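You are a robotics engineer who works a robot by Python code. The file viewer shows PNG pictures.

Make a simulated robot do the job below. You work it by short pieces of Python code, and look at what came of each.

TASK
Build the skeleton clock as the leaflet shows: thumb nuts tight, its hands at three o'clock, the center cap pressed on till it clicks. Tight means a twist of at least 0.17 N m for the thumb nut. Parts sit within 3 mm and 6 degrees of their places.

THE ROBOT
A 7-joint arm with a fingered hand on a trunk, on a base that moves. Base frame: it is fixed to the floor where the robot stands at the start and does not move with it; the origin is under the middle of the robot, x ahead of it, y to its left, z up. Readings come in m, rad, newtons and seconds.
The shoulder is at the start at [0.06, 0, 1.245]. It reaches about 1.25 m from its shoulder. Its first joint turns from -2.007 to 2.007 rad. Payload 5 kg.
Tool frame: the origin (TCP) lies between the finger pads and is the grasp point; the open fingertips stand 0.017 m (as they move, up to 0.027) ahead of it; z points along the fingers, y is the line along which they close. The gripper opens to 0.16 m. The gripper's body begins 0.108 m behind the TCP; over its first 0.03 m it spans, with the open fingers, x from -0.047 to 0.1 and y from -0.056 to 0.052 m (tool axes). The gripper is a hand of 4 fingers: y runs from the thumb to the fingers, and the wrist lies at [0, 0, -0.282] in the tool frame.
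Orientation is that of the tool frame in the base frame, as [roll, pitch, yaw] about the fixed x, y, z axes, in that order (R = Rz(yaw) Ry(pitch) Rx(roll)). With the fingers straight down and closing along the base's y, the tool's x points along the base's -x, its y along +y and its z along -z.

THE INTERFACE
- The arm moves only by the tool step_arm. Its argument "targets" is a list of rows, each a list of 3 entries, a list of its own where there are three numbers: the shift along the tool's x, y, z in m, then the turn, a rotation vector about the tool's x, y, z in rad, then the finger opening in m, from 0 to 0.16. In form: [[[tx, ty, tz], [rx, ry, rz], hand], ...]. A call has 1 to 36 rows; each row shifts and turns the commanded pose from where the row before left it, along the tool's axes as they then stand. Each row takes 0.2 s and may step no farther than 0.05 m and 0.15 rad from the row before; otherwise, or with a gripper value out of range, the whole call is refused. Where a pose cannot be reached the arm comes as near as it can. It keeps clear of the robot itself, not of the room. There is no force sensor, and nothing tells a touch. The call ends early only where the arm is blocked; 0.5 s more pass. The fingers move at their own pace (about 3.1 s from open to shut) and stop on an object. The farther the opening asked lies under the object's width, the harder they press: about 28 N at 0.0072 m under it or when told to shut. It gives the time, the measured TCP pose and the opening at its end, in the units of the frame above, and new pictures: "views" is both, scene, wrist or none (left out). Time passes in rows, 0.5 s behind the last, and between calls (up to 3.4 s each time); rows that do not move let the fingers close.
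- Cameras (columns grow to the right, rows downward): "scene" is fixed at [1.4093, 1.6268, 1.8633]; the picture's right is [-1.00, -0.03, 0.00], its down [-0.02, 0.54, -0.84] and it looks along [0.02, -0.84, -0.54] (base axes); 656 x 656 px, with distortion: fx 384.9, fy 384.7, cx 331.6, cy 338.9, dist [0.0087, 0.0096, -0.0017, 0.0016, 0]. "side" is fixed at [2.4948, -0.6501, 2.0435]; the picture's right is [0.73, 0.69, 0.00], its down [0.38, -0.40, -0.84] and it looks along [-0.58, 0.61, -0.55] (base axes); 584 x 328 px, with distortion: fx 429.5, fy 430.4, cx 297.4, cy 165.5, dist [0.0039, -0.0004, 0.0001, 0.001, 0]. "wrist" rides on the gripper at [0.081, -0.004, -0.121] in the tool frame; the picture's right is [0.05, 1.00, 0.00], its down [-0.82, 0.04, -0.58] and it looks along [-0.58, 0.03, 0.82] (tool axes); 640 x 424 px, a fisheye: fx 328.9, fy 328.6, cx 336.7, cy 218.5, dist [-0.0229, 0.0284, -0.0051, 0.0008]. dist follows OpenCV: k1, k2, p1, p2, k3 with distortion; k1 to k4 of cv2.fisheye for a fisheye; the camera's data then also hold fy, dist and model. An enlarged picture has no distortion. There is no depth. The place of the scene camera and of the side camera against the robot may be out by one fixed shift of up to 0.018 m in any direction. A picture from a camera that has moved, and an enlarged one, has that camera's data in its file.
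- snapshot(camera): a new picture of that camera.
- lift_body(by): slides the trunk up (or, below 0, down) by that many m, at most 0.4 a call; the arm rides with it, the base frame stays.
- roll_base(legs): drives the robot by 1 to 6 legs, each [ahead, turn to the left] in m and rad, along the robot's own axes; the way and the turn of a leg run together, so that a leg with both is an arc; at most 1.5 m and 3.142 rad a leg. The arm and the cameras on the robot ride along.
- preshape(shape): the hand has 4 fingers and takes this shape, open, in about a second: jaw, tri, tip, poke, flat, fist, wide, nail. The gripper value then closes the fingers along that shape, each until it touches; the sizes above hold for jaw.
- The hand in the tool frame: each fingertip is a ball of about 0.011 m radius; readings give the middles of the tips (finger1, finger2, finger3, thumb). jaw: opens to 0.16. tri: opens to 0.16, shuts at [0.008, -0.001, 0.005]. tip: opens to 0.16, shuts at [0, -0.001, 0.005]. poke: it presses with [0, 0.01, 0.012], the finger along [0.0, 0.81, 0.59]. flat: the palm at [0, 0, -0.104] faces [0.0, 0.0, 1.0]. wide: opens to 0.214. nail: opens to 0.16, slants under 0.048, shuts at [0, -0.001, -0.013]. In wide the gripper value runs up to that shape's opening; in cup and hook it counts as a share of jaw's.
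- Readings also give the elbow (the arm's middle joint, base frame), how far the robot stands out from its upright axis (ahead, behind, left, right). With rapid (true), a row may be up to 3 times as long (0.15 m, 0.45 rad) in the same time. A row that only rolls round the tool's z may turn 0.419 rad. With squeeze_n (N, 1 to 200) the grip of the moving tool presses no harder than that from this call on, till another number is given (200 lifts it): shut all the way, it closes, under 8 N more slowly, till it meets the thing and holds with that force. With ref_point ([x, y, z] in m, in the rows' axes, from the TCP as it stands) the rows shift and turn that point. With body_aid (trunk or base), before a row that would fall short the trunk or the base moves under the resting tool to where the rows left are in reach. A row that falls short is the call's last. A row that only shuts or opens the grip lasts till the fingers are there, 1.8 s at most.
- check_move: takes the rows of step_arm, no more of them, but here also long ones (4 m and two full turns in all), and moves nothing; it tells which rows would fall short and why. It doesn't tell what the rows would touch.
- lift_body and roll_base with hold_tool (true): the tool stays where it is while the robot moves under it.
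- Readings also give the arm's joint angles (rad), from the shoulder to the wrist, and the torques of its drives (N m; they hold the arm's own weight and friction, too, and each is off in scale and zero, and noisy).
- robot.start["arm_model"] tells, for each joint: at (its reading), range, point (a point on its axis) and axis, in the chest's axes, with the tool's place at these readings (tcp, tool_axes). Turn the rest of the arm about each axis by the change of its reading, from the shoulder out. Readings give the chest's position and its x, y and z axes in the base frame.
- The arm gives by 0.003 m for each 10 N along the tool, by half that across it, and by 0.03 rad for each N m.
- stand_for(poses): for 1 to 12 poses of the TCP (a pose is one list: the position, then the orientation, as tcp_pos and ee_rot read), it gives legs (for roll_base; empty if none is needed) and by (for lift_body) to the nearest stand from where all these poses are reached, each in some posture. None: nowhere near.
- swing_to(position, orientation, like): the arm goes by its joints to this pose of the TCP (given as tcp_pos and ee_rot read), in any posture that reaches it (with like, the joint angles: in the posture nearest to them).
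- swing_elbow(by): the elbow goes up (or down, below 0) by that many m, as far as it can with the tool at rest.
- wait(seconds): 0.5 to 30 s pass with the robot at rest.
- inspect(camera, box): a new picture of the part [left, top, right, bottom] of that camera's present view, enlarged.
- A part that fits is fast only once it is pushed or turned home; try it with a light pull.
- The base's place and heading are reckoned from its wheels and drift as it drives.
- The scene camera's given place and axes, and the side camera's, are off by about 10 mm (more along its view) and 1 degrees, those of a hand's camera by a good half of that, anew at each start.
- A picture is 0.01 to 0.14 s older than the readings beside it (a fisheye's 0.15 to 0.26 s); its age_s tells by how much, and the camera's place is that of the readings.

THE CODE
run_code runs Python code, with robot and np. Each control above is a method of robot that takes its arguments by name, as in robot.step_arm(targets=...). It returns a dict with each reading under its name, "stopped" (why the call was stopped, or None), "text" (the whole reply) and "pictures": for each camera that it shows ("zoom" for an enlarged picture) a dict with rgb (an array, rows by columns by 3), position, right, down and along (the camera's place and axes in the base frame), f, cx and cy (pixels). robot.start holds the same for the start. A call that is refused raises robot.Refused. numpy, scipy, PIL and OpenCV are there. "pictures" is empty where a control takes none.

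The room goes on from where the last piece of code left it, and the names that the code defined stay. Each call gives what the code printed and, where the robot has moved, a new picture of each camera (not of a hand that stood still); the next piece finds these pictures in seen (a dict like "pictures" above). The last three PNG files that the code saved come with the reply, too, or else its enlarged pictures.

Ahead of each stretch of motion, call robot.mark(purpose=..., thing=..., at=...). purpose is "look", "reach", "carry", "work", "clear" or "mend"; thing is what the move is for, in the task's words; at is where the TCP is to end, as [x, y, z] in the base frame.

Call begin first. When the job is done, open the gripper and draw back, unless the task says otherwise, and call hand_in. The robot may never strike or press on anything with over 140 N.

Request:
begin()

```text
The code runs in /workdir/runs/start0.
time_s: 0.0
tcp_pos: [0.6182, -0.1509, 1.1396]
ee_rot: [-3.141, 0.0, 3.141]
width: 0.16
shape: jaw
fingertips: [[0.03, 0.0901, 0.0075], [0.0008, 0.0902, 0.0077], [-0.03, 0.0897, 0.0072], [0.0, -0.0916, 0.0036]]
joint angles: [0.613, 0.394, 0.429, 1.946, -0.216, 0.852, -1.639]
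joint torques: [-0.36, -28.97, 1.57, -12.43, 0.12, 0.26, 0.06]
elbow: [0.2575, -0.1194, 1.6907]
trunk travel left (down, up): [-0.6, 0.39]
robot x, y, heading: [0.0017, -0.0011, -0.001]
stands out: [0.675, 0.312, 0.35, 0.35]
chest position: [-0.0084, 0.0002, 1.245]
chest axes: [[1.0, 0.0, 0.007], [0.0, 1.0, 0.0], [-0.007, 0.0, 1.0]]
at 0 s; pictures: scene, wrist, side
```

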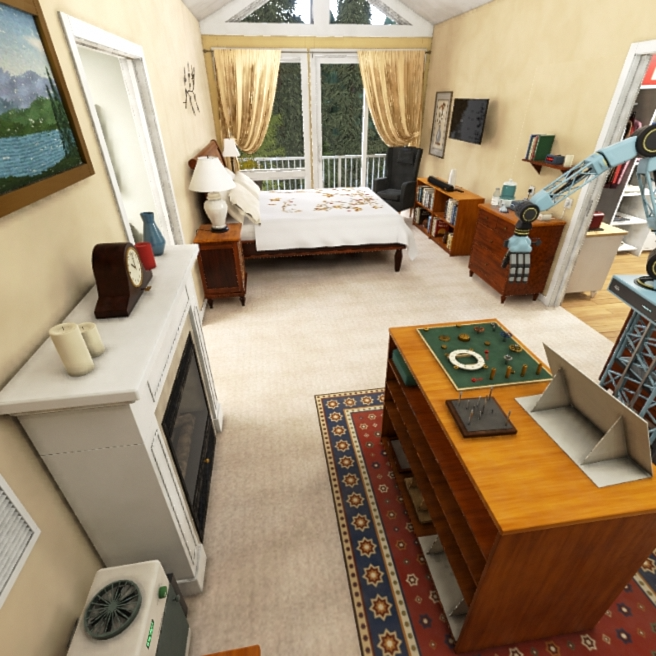

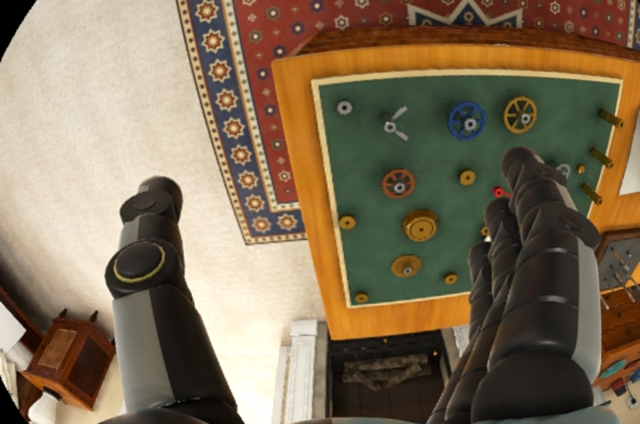

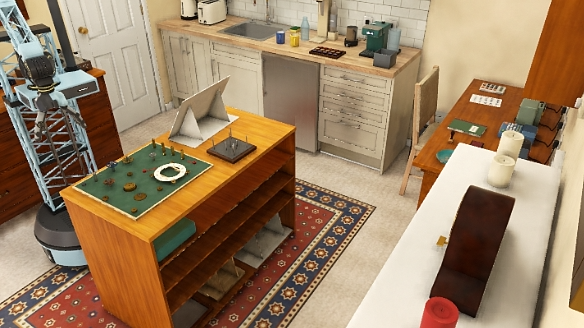

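```python
import json
print(robot.start.keys())
print(robot.start['arm_model'])
print(robot.start['text'])
from PIL import Image
def sv(p,name):
    Image.fromarray(p['rgb']).save(name)
a=robot.inspect(camera='scene',box=[410,300,570,460]); 
print(a['text']); print({k:v for k,v in a['pictures']['zoom'].items() if k!='rgb'})
b=robot.inspect(camera='side',box=[60,120,280,240])
c=robot.inspect(camera='wrist',box=[300,60,640,320])
```

```text
dict_keys(['stopped', 'text', 'time_s', 'tcp_pos', 'ee_rot', 'width', 'shape', 'fingertips', 'joint angles', 'joint torques', 'elbow', 'trunk travel left (down, up)', 'robot x, y, heading', 'stands out', 'chest position', 'chest axes', 'pictures', 'arm_model'])
{'at': [0.61226, 0.39479, 0.43022, 1.94604, -0.2159, 0.85102, -1.63799], 'range': [[-1.95477, 1.95477], [-0.31416, 2.70526], [-2.56563, 2.56563], [0.03491, 2.56563], [-2.86234, 2.86234], [-2.00713, 2.00713], [-3.00197, 3.00197]], 'point': [[0.068, 0.0, -0.1019], [0.0687, 0.0001, -0.0019], [0.1168, -0.0331, 0.136], [0.269, -0.1164, 0.4424], [0.4059, -0.1349, 0.3752], [0.6383, -0.1506, 0.1656], [0.6374, -0.1506, 0.0956]], 'axis': [[-0.007, 0.0, -1.0], [0.5748, 0.8183, -0.0041], [0.3213, -0.2211, 0.9208], [0.2085, 0.965, 0.1589], [0.7418, -0.0502, -0.6688], [0.0671, 0.9977, -0.0004], [-0.0128, 0.0005, -0.9999]], 'slides': [False, False, False, False, False, False, False], 'tcp': [0.6347, -0.1505, -0.1161], 'tool_axes': [[-0.9999, -0.0001, 0.0128], [-0.0001, 1.0, 0.0005], [-0.0128, 0.0005, -0.9999]]}
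time_s: 0.0
tcp_pos: [0.6182, -0.1509, 1.1396]
ee_rot: [-3.141, 0.0, 3.141]
width: 0.16
shape: jaw
fingertips: [[0.03, 0.0901, 0.0075], [0.0008, 0.0902, 0.0077], [-0.03, 0.0897, 0.0072], [0.0, -0.0916, 0.0036]]
joint angles: [0.613, 0.394, 0.429, 1.946, -0.216, 0.852, -1.639]
joint torques: [-0.36, -28.97, 1.57, -12.43, 0.12, 0.26, 0.06]
elbow: [0.2575, -0.1194, 1.6907]
trunk travel left (down, up): [-0.6, 0.39]
robot x, y, heading: [0.0017, -0.0011, -0.001]
stands out: [0.675, 0.312, 0.35, 0.35]
chest position: [-0.0084, 0.0002, 1.245]
chest axes: [[1.0, 0.0, 0.007], [0.0, 1.0, 0.0], [-0.007, 0.0, 1.0]]
4.10 times; it has an f, cx and cy of its own
{'position': array([1.4093, 1.6268, 1.8633]), 'right': array([-0.9996, -0.0291,  0.    ]), 'down': array([-0.0158,  0.5419, -0.8403]), 'along': array([ 0.0244, -0.8399, -0.5422]), 'f': 1578.1, 'cx': -317.5, 'cy': 159.2, 'age_s': 0.051}
at 0 s; pictures: 002_zoom.png, 003_zoom.png, 004_zoom.png
```

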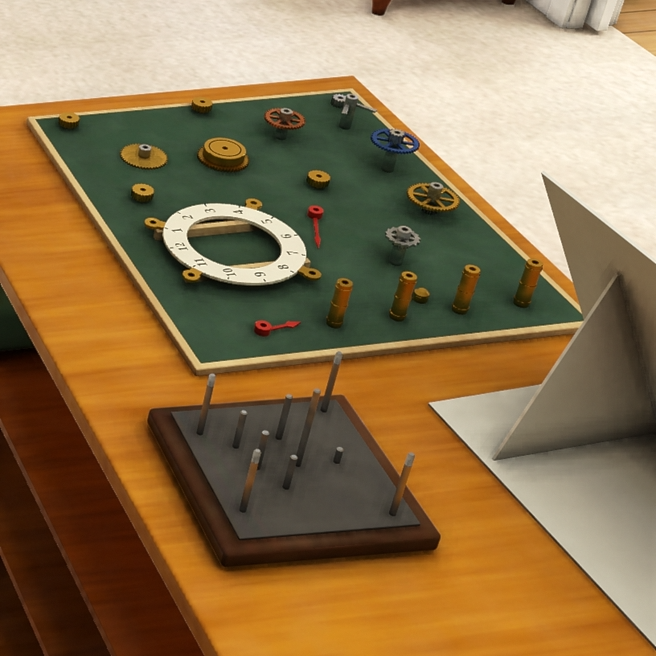

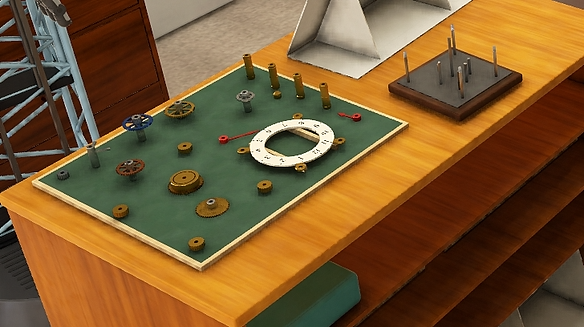

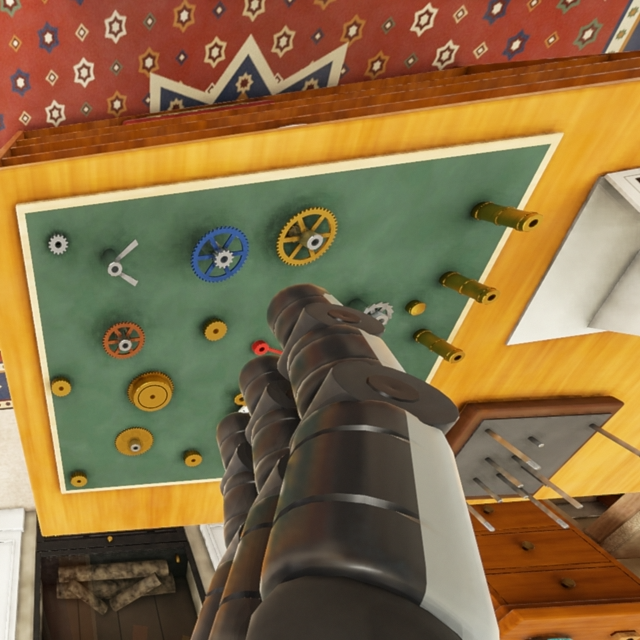

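```python
import cv2
from scipy.spatial.transform import Rotation as Rot
np.set_printoptions(precision=4,suppress=True,linewidth=160)
S=robot.start['pictures']
for k,p in S.items(): print(k,{kk:v for kk,v in p.items() if kk!='rgb'})
z1=robot.inspect(camera='scene',box=[500,330,656,500])['pictures']['zoom']
z2=robot.inspect(camera='side',box=[150,60,290,170])['pictures']['zoom']
z3=robot.inspect(camera='wrist',box=[320,85,480,245])['pictures']['zoom']
```

```text
scene {'position': array([1.4093, 1.6268, 1.8633]), 'right': array([-0.9996, -0.0291,  0.    ]), 'down': array([-0.0158,  0.5419, -0.8403]), 'along': array([ 0.0244, -0.8399, -0.5422]), 'f': 384.9, 'cx': 331.6, 'cy': 338.9, 'fy': 384.7, 'dist': array([ 0.0087,  0.0096, -0.0017,  0.0016,  0.    ]), 'model': 'radial', 'age_s': 0.051}
wrist {'position': array([ 0.5367, -0.1557,  1.2619]), 'right': array([-0.0513,  0.9987,  0.0009]), 'down': array([0.8144, 0.0413, 0.5788]), 'along': array([ 0.578 ,  0.0303, -0.8154]), 'f': 328.9, 'cx': 336.7, 'cy': 218.5, 'fy': 328.6, 'dist': array([-0.0229,  0.0284, -0.0051,  0.0008]), 'model': 'fisheye', 'age_s': 0.207}
side {'position': array([ 2.4948, -0.6501,  2.0435]), 'right': array([0.7253, 0.6884, 0.    ]), 'down': array([ 0.3775, -0.3978, -0.8362]), 'along': array([-0.5757,  0.6065, -0.5484]), 'f': 429.5, 'cx': 297.4, 'cy': 165.5, 'fy': 430.4, 'dist': array([ 0.0039, -0.0004,  0.0001,  0.001 ,  0.    ]), 'model': 'radial', 'age_s': 0.038}
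at 0 s; pictures: 005_zoom.png, 006_zoom.png, 007_zoom.png
```

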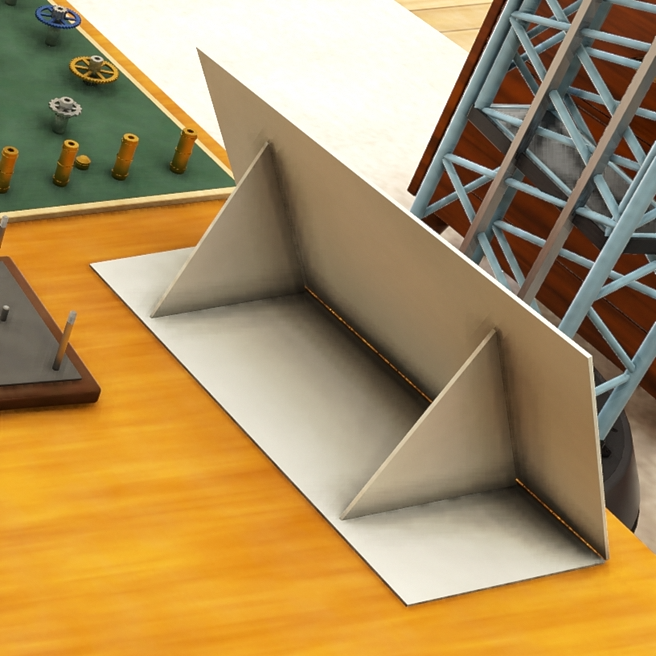

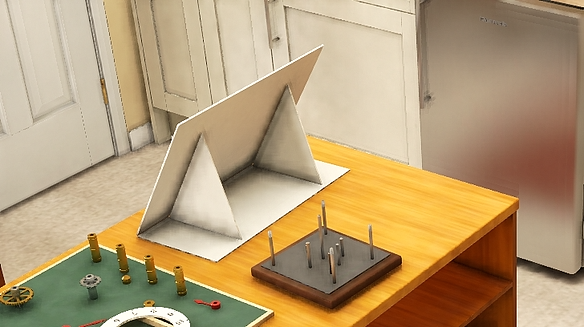

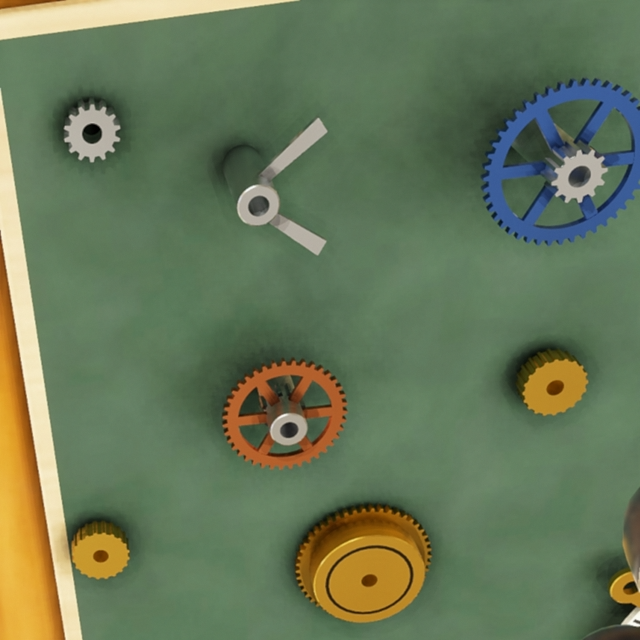

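```python
def ray(p,u,v):
    f=p['f']; fy=p.get('fy',f)
    if 'dist' in p and p.get('model')=='fisheye':
        K=np.array([[f,0,p['cx']],[0,fy,p['cy']],[0,0,1.]])
        xy=cv2.fisheye.undistortPoints(np.array([[[u,v]]],float),K,np.array(p['dist'],float))[0,0]
    elif 'dist' in p:
        K=np.array([[f,0,p['cx']],[0,fy,p['cy']],[0,0,1.]])
        xy=cv2.undistortPoints(np.array([[[u,v]]],float),K,np.array(p['dist'],float))[0,0]
    else: xy=np.array([(u-p['cx'])/f,(v-p['cy'])/fy])
    d=xy[0]*np.array(p['right'])+xy[1]*np.array(p['down'])+np.array(p['along'])
    return np.array(p['position'],float),d/np.linalg.norm(d)
def proj(p,X):
    X=np.atleast_2d(np.array(X,float))-p['position']
    c=np.stack([X@p['right'],X@p['down'],X@p['along']],1)
    f=p['f']; fy=p.get('fy',f)
    K=np.array([[f,0,p['cx']],[0,fy,p['cy']],[0,0,1.]])
    if p.get('model')=='fisheye':
        r=np.hypot(c[:,0],c[:,1]); th=np.arctan2(r,c[:,2]); k=p['dist']
        td=th*(1+k[0]*th**2+k[1]*th**4+k[2]*th**6+k[3]*th**8)
        s=td/np.maximum(r,1e-12)
        return np.stack([f*c[:,0]*s+p['cx'],fy*c[:,1]*s+p['cy']],1)
    elif 'dist' in p:
        return cv2.projectPoints(c,np.zeros(3),np.zeros(3),K,np.array(p['dist'],float))[0][:,0]
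    return np.stack([f*c[:,0]/c[:,2]+p['cx'],fy*c[:,1]/c[:,2]+p['cy']],1)
def onz(p,u,v,z):
    o,d=ray(p,u,v); return o+d*(z-o[2])/d[2]
def tri(*obs):
    A=np.zeros((3,3));b=np.zeros(3);rs=[]
    for p,u,v in obs:
        o,d=ray(p,u,v);M=np.eye(3)-np.outer(d,d);A+=M;b+=M@o;rs.append((o,M))
    X=np.linalg.solve(A,b)
    return X,[round(float(np.linalg.norm(M@(X-o))),4) for o,M in rs]
A0=a['pictures']['zoom'];B0=b['pictures']['zoom'];C0=c['pictures']['zoom']
print('mat corners')
print(tri((A0,28,118),(B0,201,270)),tri((A0,28,118),(B0,201,270),(C0,62,493)))
print(tri((A0,358,89),(B0,32,182)),tri((A0,358,89),(B0,32,182),(C0,16,204)))
print(tri((A0,198,371),(B0,409,124)))
print(tri((B0,247,62),(C0,563,134)))
print('leaflet top')
print(tri((z1,198,48),(z2,176,126)), tri((z1,592,357),(z2,324,45)))
print('stand foot',tri((z1,90,264),(z2,216,261)),tri((z1,407,604),(z2,349,169)))
print('base',tri((A0,148,412),(z2,332,296)), tri((A0,225,557),(z2,401,256)),tri((A0,342,395),(z2,251,268)))
print('pins',tri((A0,211,375),(z2,331,249)),tri((A0,338,353),(z2,270,231)),tri((A0,256,451),(z2,370,225)),tri((A0,410,454),(z2,323,201)))
print(onz(z1,606,561,0.8),onz(z2,139,235,0.8))
```

```text
mat corners
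(array([ 1.016 , -0.0985,  0.826 ]), [0.0069, 0.0069]) (array([ 1.0293, -0.1012,  0.8401]), [0.0199, 0.0063, 0.0179])
(array([ 0.5731, -0.1857,  0.8258]), [0.0071, 0.0071]) (array([ 0.5984, -0.1814,  0.8395]), [0.0217, 0.0145, 0.0214])
(array([0.9219, 0.395 , 0.832 ]), [0.0084, 0.0084])
(array([0.5358, 0.2756, 0.8733]), [0.0001, 0.0001])
leaflet top
(array([0.6625, 0.4147, 1.0894]), [0.0105, 0.0105]) (array([0.5595, 0.8259, 1.0942]), [0.0087, 0.0087])
stand foot (array([0.703 , 0.4293, 0.8279]), [0.0104, 0.0104]) (array([0.5968, 0.8366, 0.8291]), [0.0114, 0.0114])
base (array([0.9882, 0.4757, 0.8531]), [0.014, 0.014]) (array([0.9623, 0.6554, 0.8473]), [0.0115, 0.0115]) (array([0.796 , 0.4419, 0.8466]), [0.01, 0.01])
pins (array([0.9521, 0.506 , 0.9224]), [0.0096, 0.0096]) (array([0.8263, 0.471 , 0.9227]), [0.0098, 0.0098]) (array([0.9387, 0.6062, 0.9235]), [0.0099, 0.0099]) (array([0.8077, 0.6055, 0.9232]), [0.0098, 0.0098])
[0.3957 0.7758 0.8   ] [0.452  0.4126 0.8   ]
at 0 s; pictures: none, as the robot has not moved
```

```python
zb=robot.inspect(camera='side',box=[0,100,200,300])['pictures']['zoom']
zc=robot.inspect(camera='scene',box=[456,100,656,330])['pictures']['zoom']
sc=S['scene'];sd=S['side'];wr=S['wrist']
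print('table corners')
print(tri((sc,389,328),(sd,150,238)), tri((sc,497,318),(sd,59,193)), tri((sc,502,534),(sd,296,127)))
print(onz(wr,273,63,0.83),onz(wr,331,340,0.83),onz(C0,640,80,0.83),onz(C0,0,168,0.83))
print('leaflet low',onz(z1,606,561,0.83),onz(z2,139,235,0.83),onz(C0,604,175,0.83))
import itertools
down=[np.pi,0,np.pi]
for P in ([[0.97,-0.06,0.85],[0.96,0.61,0.93],[0.96,0.51,0.93],[0.6,-0.14,0.85],[0.55,0.25,0.86]],):
    r=robot.stand_for(poses=[p+[np.pi,0,np.pi+0.2] for p in P]); print(r['text'])
```

```text
table corners
(array([ 1.1537, -0.1121,  0.8202]), [0.0069, 0.0069]) (array([ 0.5528, -0.244 ,  0.8132]), [0.005, 0.005]) (array([0.939 , 0.9937, 0.8225]), [0.0147, 0.0147])
[ 0.6001 -0.2348  0.83  ] [ 1.1918 -0.1351  0.83  ] [0.494  0.3584 0.83  ] [ 0.5904 -0.1993  0.83  ]
leaflet low [0.4243 0.7998 0.83  ] [0.5013 0.387  0.83  ] [0.5662 0.3911 0.83  ]
legs: [[0.0, 1.107], [0.3354, 0.0], [0.0, -1.107]]
by: 0.0
at 0 s; pictures: scene, wrist, side, 008_zoom.png, 009_zoom.png
```

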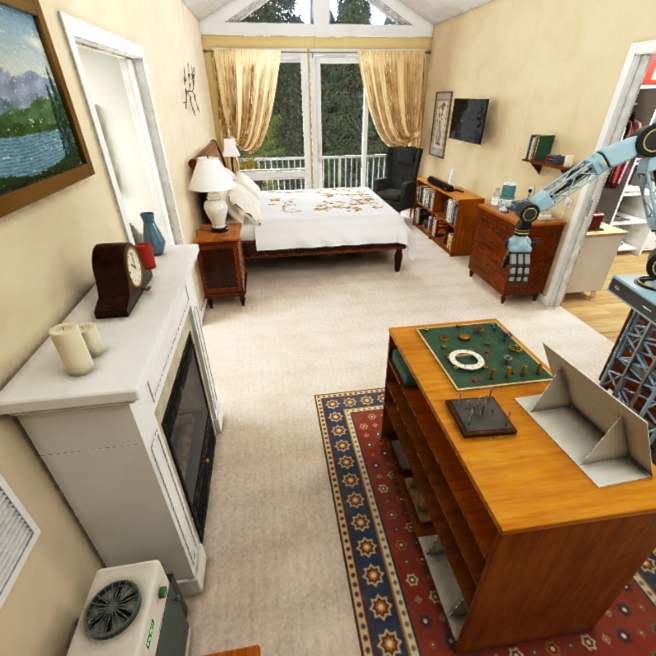

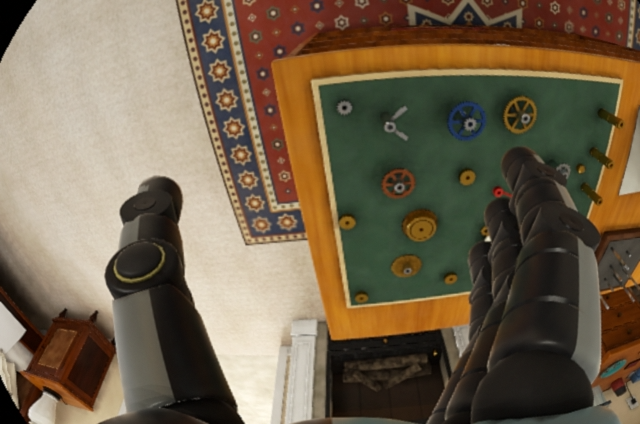

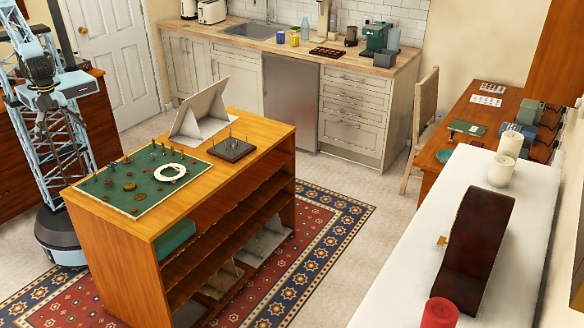

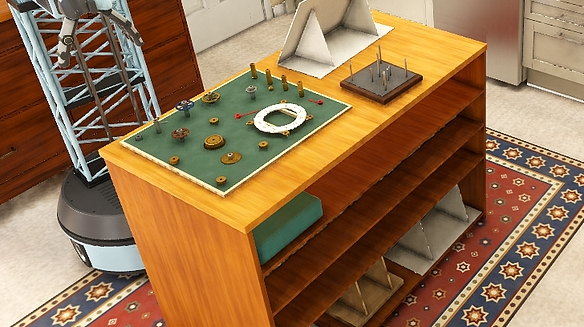

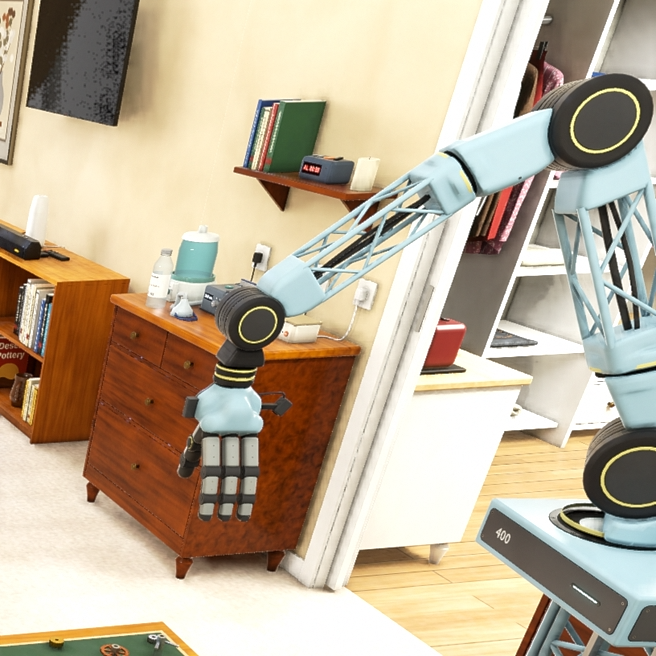

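```python
from PIL import ImageDraw
def Rof(r): return Rot.from_euler('xyz',r['ee_rot']).as_matrix()
st=robot.start
R0=Rof(st);T0=np.array(st['tcp_pos'])
tips=np.array(st['fingertips'])@R0.T+T0
def draw(p,pts,name,r=3,col='red',scale=1):
    im=Image.fromarray(p['rgb']).resize((p['rgb'].shape[1]*scale,p['rgb'].shape[0]*scale),Image.LANCZOS);d=ImageDraw.Draw(im)
    for u,v in (proj(p,pts)+0.5)*scale-0.5: d.ellipse([u-r,v-r,u+r,v+r],outline=col)
    im.save(name)
zf=robot.inspect(camera='scene',box=[470,190,580,300])['pictures']['zoom']
draw(zf,tips,'f1.png',r=12)
zg=robot.inspect(camera='side',box=[0,50,180,290])['pictures']['zoom']
th=np.linspace(0,2*np.pi,40)
circ=np.concatenate([np.stack([0.3*np.cos(th),0.3*np.sin(th),0*th+z],1) for z in (0.0,)])
zh=robot.inspect(camera='side',box=[10,190,130,290])['pictures']['zoom']
draw(zh,circ,'f2.png',r=2)
zi=robot.inspect(camera='side',box=[0,85,98,160])['pictures']['zoom']
draw(zi,tips,'f3.png',r=12)
print(proj(zf,tips),proj(zi,tips),proj(wr,tips))
```

```text
[[296.6614 516.8147]
 [258.7385 516.6502]
 [218.7241 515.3149]
 [180.7613 424.3303]] [[365.8328 166.7066]
 [378.3478 175.9354]
 [391.016  185.4315]
 [192.7237 236.1652]] [[526.5637 158.2008]
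 [509.3407 207.8669]
 [491.1145 252.9491]
 [155.5167 198.4146]]
at 0 s; pictures: f1.png, f2.png, f3.png
```

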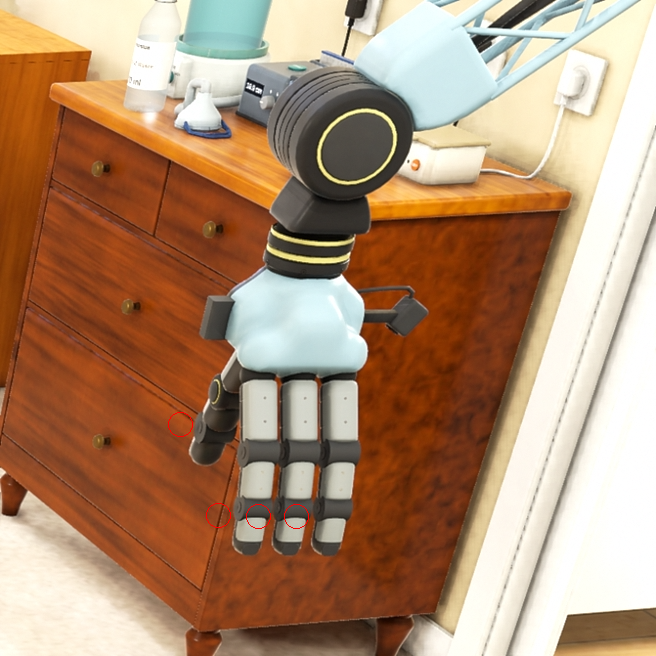

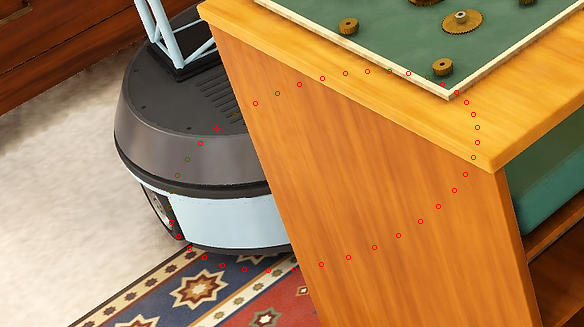

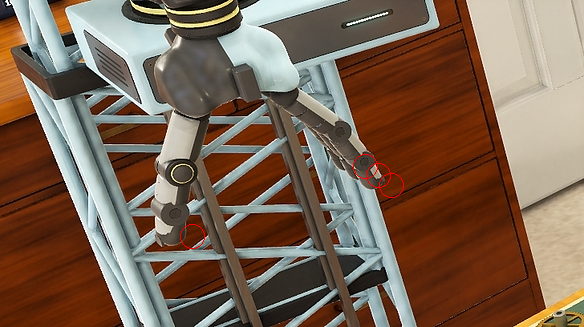

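```python
LOG=[]
class C: pass
cur=C(); cur.p=T0.copy(); cur.R=R0.copy(); cur.w=0.16; cur.last=st
def Rz(a): return Rot.from_rotvec([0,0,a]).as_matrix()
def Rdown(yaw): # yaw 0: camera on the robot side, fingers close along base y
    return Rz(yaw)@np.diag([-1.,1.,-1.])
def note(r,tag=''):
    cur.last=r; LOG.append((tag,r)); return r
def meas(r=None):
    r=r or cur.last
    return np.array(r['tcp_pos']),Rof(r)
def resync(): cur.p,cur.R=meas()
def rows_from(poses,p=None,R=None):
    p=cur.p if p is None else p; R=cur.R if R is None else R; out=[]
    for q,Q,w in poses:
        out.append([[float(x) for x in R.T@(q-p)],[float(x) for x in Rot.from_matrix(R.T@Q).as_rotvec()],float(w)]); p,R=q,Q
    return out
def line(p0,R0_,w0,p1,R1,w1,step=0.04,rstep=0.12,n=None):
    rv=Rot.from_matrix(R0_.T@R1).as_rotvec()
    n=n or max(1,int(np.ceil(max(np.linalg.norm(p1-p0)/step,np.linalg.norm(rv)/rstep)-1e-9)))
    return [(p0+(p1-p0)*i/n,R0_@Rot.from_rotvec(rv*i/n).as_matrix(),w0+(w1-w0)*i/n) for i in range(1,n+1)]
def run(poses,tag='',quiet=False,**kw):
    for k in range(0,len(poses),36):
        ch=poses[k:k+36]
        r=robot.step_arm(targets=rows_from(ch),**kw); note(r,tag)
        cur.p,cur.R,cur.w=np.array(ch[-1][0],float),ch[-1][1],ch[-1][2]
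        if r['stopped']: print('STOPPED',r['stopped']); print(r['text']); break
    if not quiet: rep(r)
    return r
def rep(r=None):
    r=r or cur.last; p,R=meas(r)
    print('t',r['time_s'],'tcp',p,'err mm',np.round((p-cur.p)*1000,1),'rot err mrad',np.round(Rot.from_matrix(R@cur.R.T).as_rotvec()*1000,1),'w',r['width'],'tq',r['joint torques'])
robot.mark(purpose='look',thing='leaflet',at=[0.618,-0.151,1.26])
r=run(line(cur.p,cur.R,0.16,cur.p+[0,0,0.12],cur.R,0.16),'raise',views='wrist')
W1=r['pictures']['wrist']
W1z=[robot.inspect(camera='wrist',box=bx)['pictures']['zoom'] for bx in ([310,80,470,240],[420,80,580,240])]
robot.mark(purpose='look',thing='leaflet',at=[0.415,0.482,1.26])
r=note(robot.roll_base(legs=[[0,1.1]]),'turn'); print(r['text']); resync()
```

```text
t 1.8 tcp [ 0.6211 -0.1492  1.2585] err mm [ 2.9  1.7 -1.1] rot err mrad [ 2.2 -0.   0. ] w 0.16 tq [-0.47, -25.97, 0.57, -14.43, 0.08, 0.29, 0.07]
time_s: 5.1
tcp_pos: [0.406, 0.4938, 1.2588]
ee_rot: [3.141, 0.003, -2.026]
width: 0.16
shape: jaw
fingertips: [[0.0297, 0.09, 0.0063], [0.0002, 0.0892, 0.0066], [-0.0299, 0.0904, 0.0064], [0.0, -0.0916, 0.0036]]
joint angles: [0.641, 0.274, 0.459, 1.82, -0.138, 1.082, -1.702]
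joint torques: [-0.08, -26.18, 1.03, -14.04, 0.22, 0.21, 0.07]
elbow: [0.1702, 0.1488, 1.7133]
trunk travel left (down, up): [-0.6, 0.39]
robot x, y, heading: [-0.0031, -0.0001, 1.118]
stands out: [0.676, 0.312, 0.35, 0.35]
chest position: [-0.0021, -0.0086, 1.2462]
chest axes: [[0.4363, 0.8998, 0.007], [-0.8998, 0.4363, 0.0002], [-0.0029, -0.0064, 1.0]]
at 5 s; pictures: scene, wrist, side, 017_zoom.png, 018_zoom.png
```

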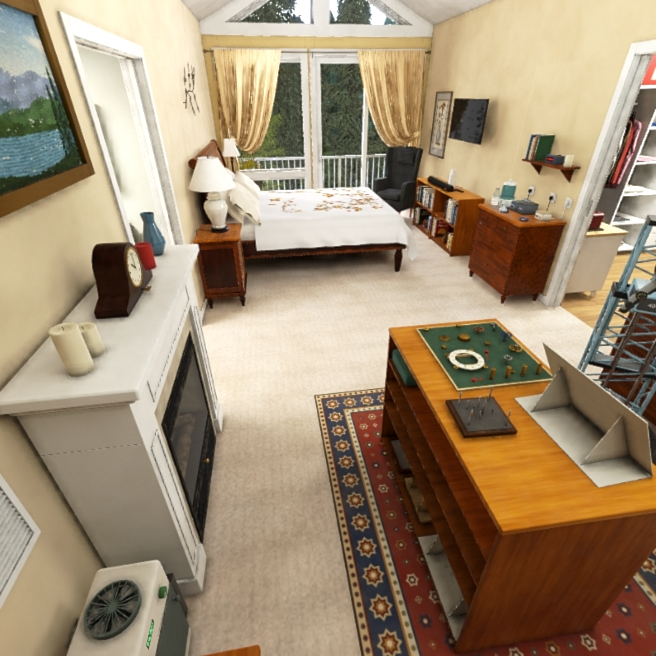

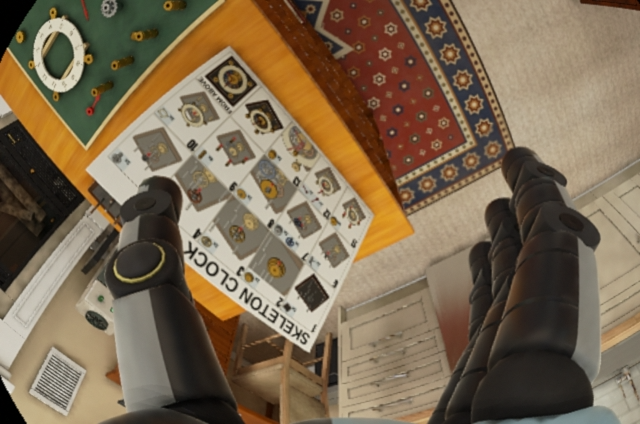

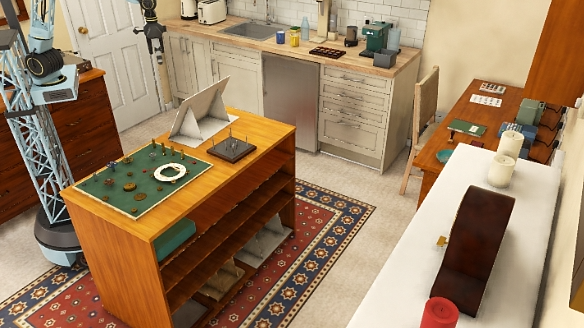

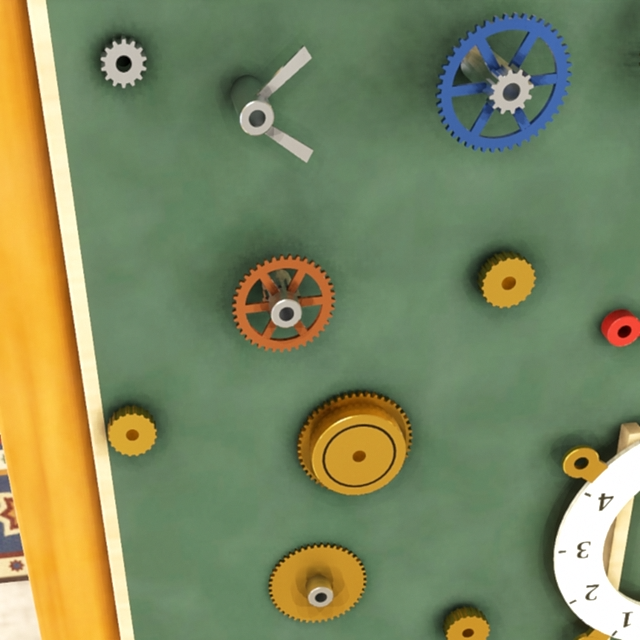

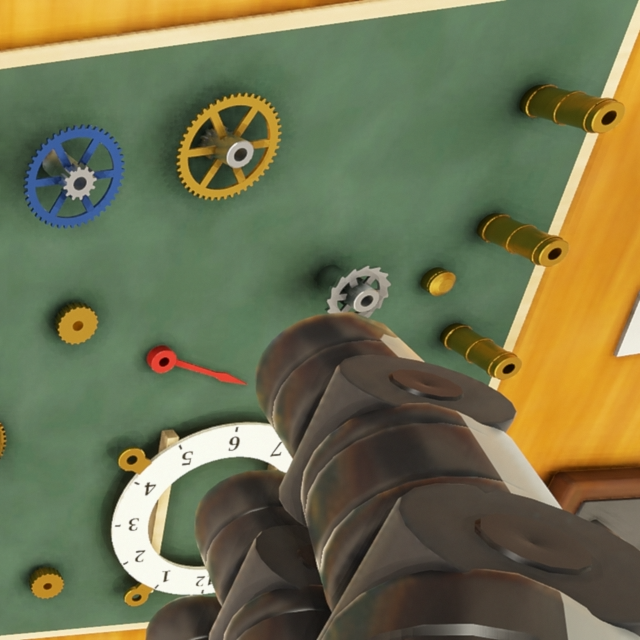

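```python
W2=seen['wrist']
cs=[(314,351),(86,171),(231,46),(376,214)]  # TL,TR,BR,BL of the page
ds=np.array([ray(W2,u,v)[1] for u,v in cs]); o=np.array(W2['position'])
# parallelogram: TL+BR=TR+BL
M=np.stack([ds[0],-ds[1],ds[2],-ds[3]],1); lam=np.linalg.svd(M)[2][-1]; lam*=np.sign(lam[0])
Pc=ds*lam[:,None]; Pc*=0.42/np.linalg.norm(Pc[0]-Pc[1]); Pc+=o; print(Pc,np.linalg.norm(Pc[0]-Pc[3]))
def tiles(cam,box,w=106,h=106,ov=16):
    out=[]
    xs=np.linspace(box[0],box[2]-w,int(np.ceil((box[2]-box[0]-ov)/(w-ov)))); ys=np.linspace(box[1],box[3]-h,int(np.ceil((box[3]-box[1]-ov)/(h-ov))))
    for y in ys:
        for x in xs: out.append(robot.inspect(camera=cam,box=[int(x),int(y),int(x)+w,int(y)+h])['pictures']['zoom'])
    return out
def rectify(ps,O,U,V,W,H):
    g=np.stack(np.meshgrid((np.arange(W)+.5)/W,(np.arange(H)+.5)/H),-1).reshape(-1,2)
    X=O+g[:,:1]*U+g[:,1:]*V; out=np.zeros((H,W,3),np.uint8); best=np.full((H,W),-1e9)
    for p in ps:
        uv=proj(p,X).reshape(H,W,2).astype(np.float32); h,w=p['rgb'].shape[:2]
        m=np.minimum(np.minimum(uv[...,0],w-1-uv[...,0]),np.minimum(uv[...,1],h-1-uv[...,1]))
        im=cv2.remap(p['rgb'],uv[...,0],uv[...,1],cv2.INTER_CUBIC); k=(m>best)&(m>0); out[k]=im[k]; best[k]=m[k]
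    return out
LT=tiles('wrist',[80,40,385,356])
page=rectify(LT,Pc[0],Pc[1]-Pc[0],Pc[3]-Pc[0],2100,1485)
Image.fromarray(page).save('page.png')
```

```text
[[0.5887 0.8312 1.0962]
 [0.6872 0.4231 1.1078]
 [0.546  0.3873 0.8458]
 [0.4475 0.7954 0.8342]] 0.2998015160177005
at 5 s; pictures: none, as the robot has not moved
```

View /workdir/runs/start0/page.png

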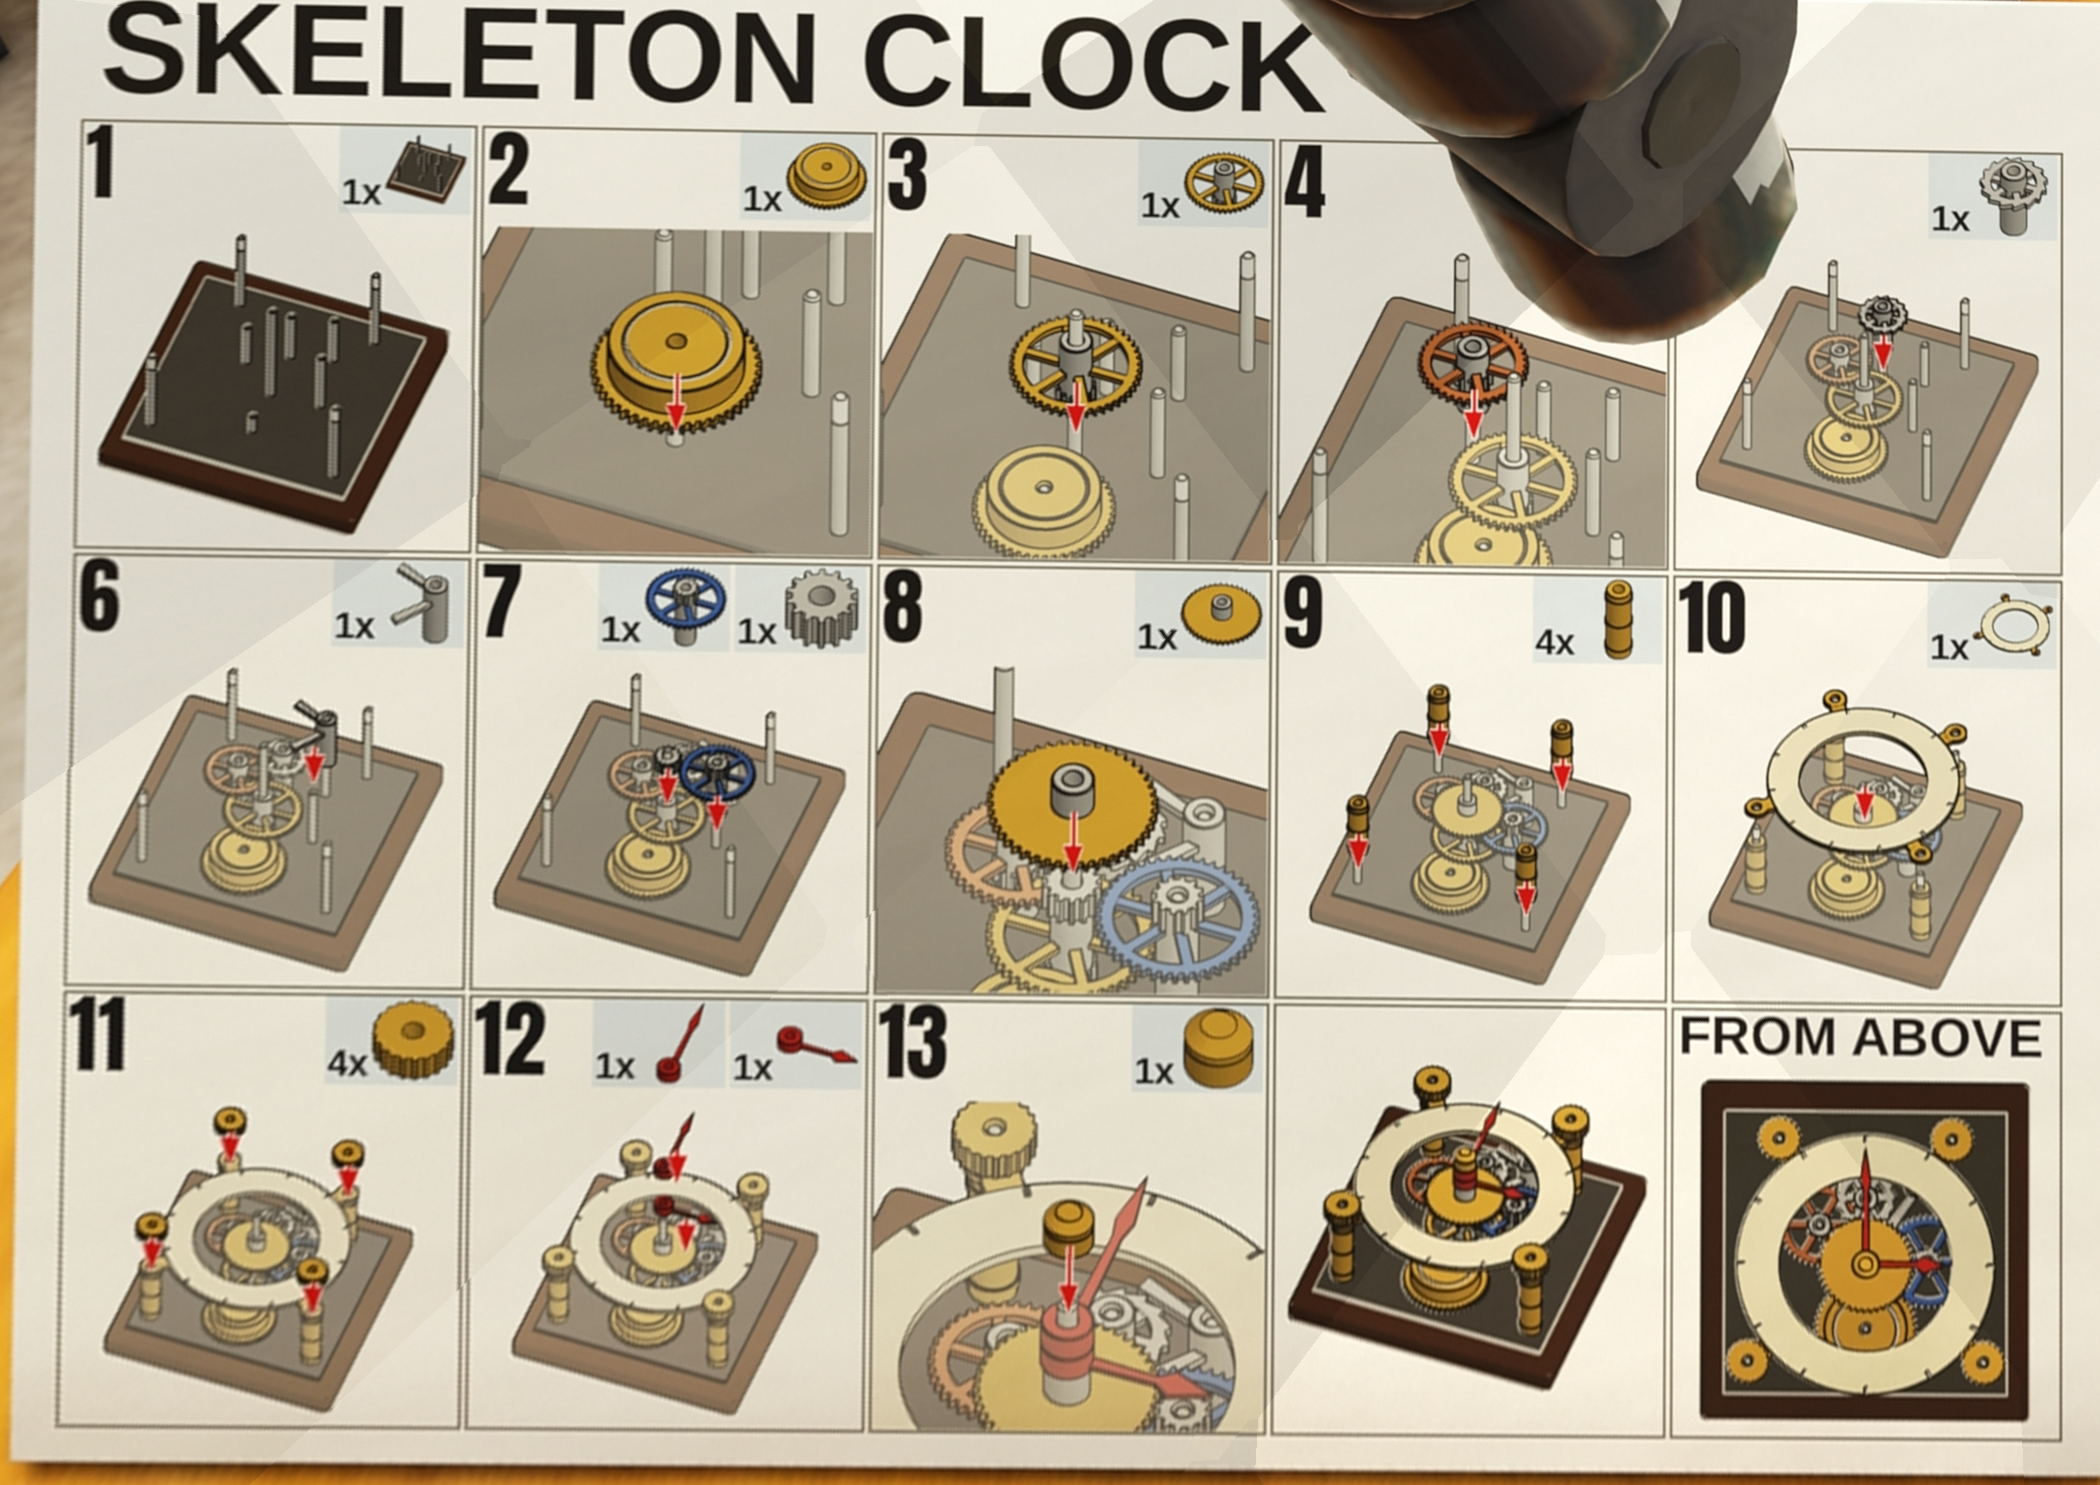

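```python
def panel(x0,y0,x1,y1,name,s=2.2):
    U=(Pc[1]-Pc[0])/2100;V=(Pc[3]-Pc[0])/1485
    im=rectify(LT,Pc[0]+U*x0+V*y0,U*(x1-x0),V*(y1-y0),int((x1-x0)*s),int((y1-y0)*s)); Image.fromarray(im).save(name)
panel(60,550,880,1000,'p67.png'); panel(870,560,1680,1000,'p89.png'); panel(1270,1000,2080,1450,'pfin.png')
panel(470,990,1280,1440,'p1213.png'); panel(1670,140,2080,1010,'p510.png')
```

```text
at 5 s; pictures: pfin.png, p1213.png, p510.png
```

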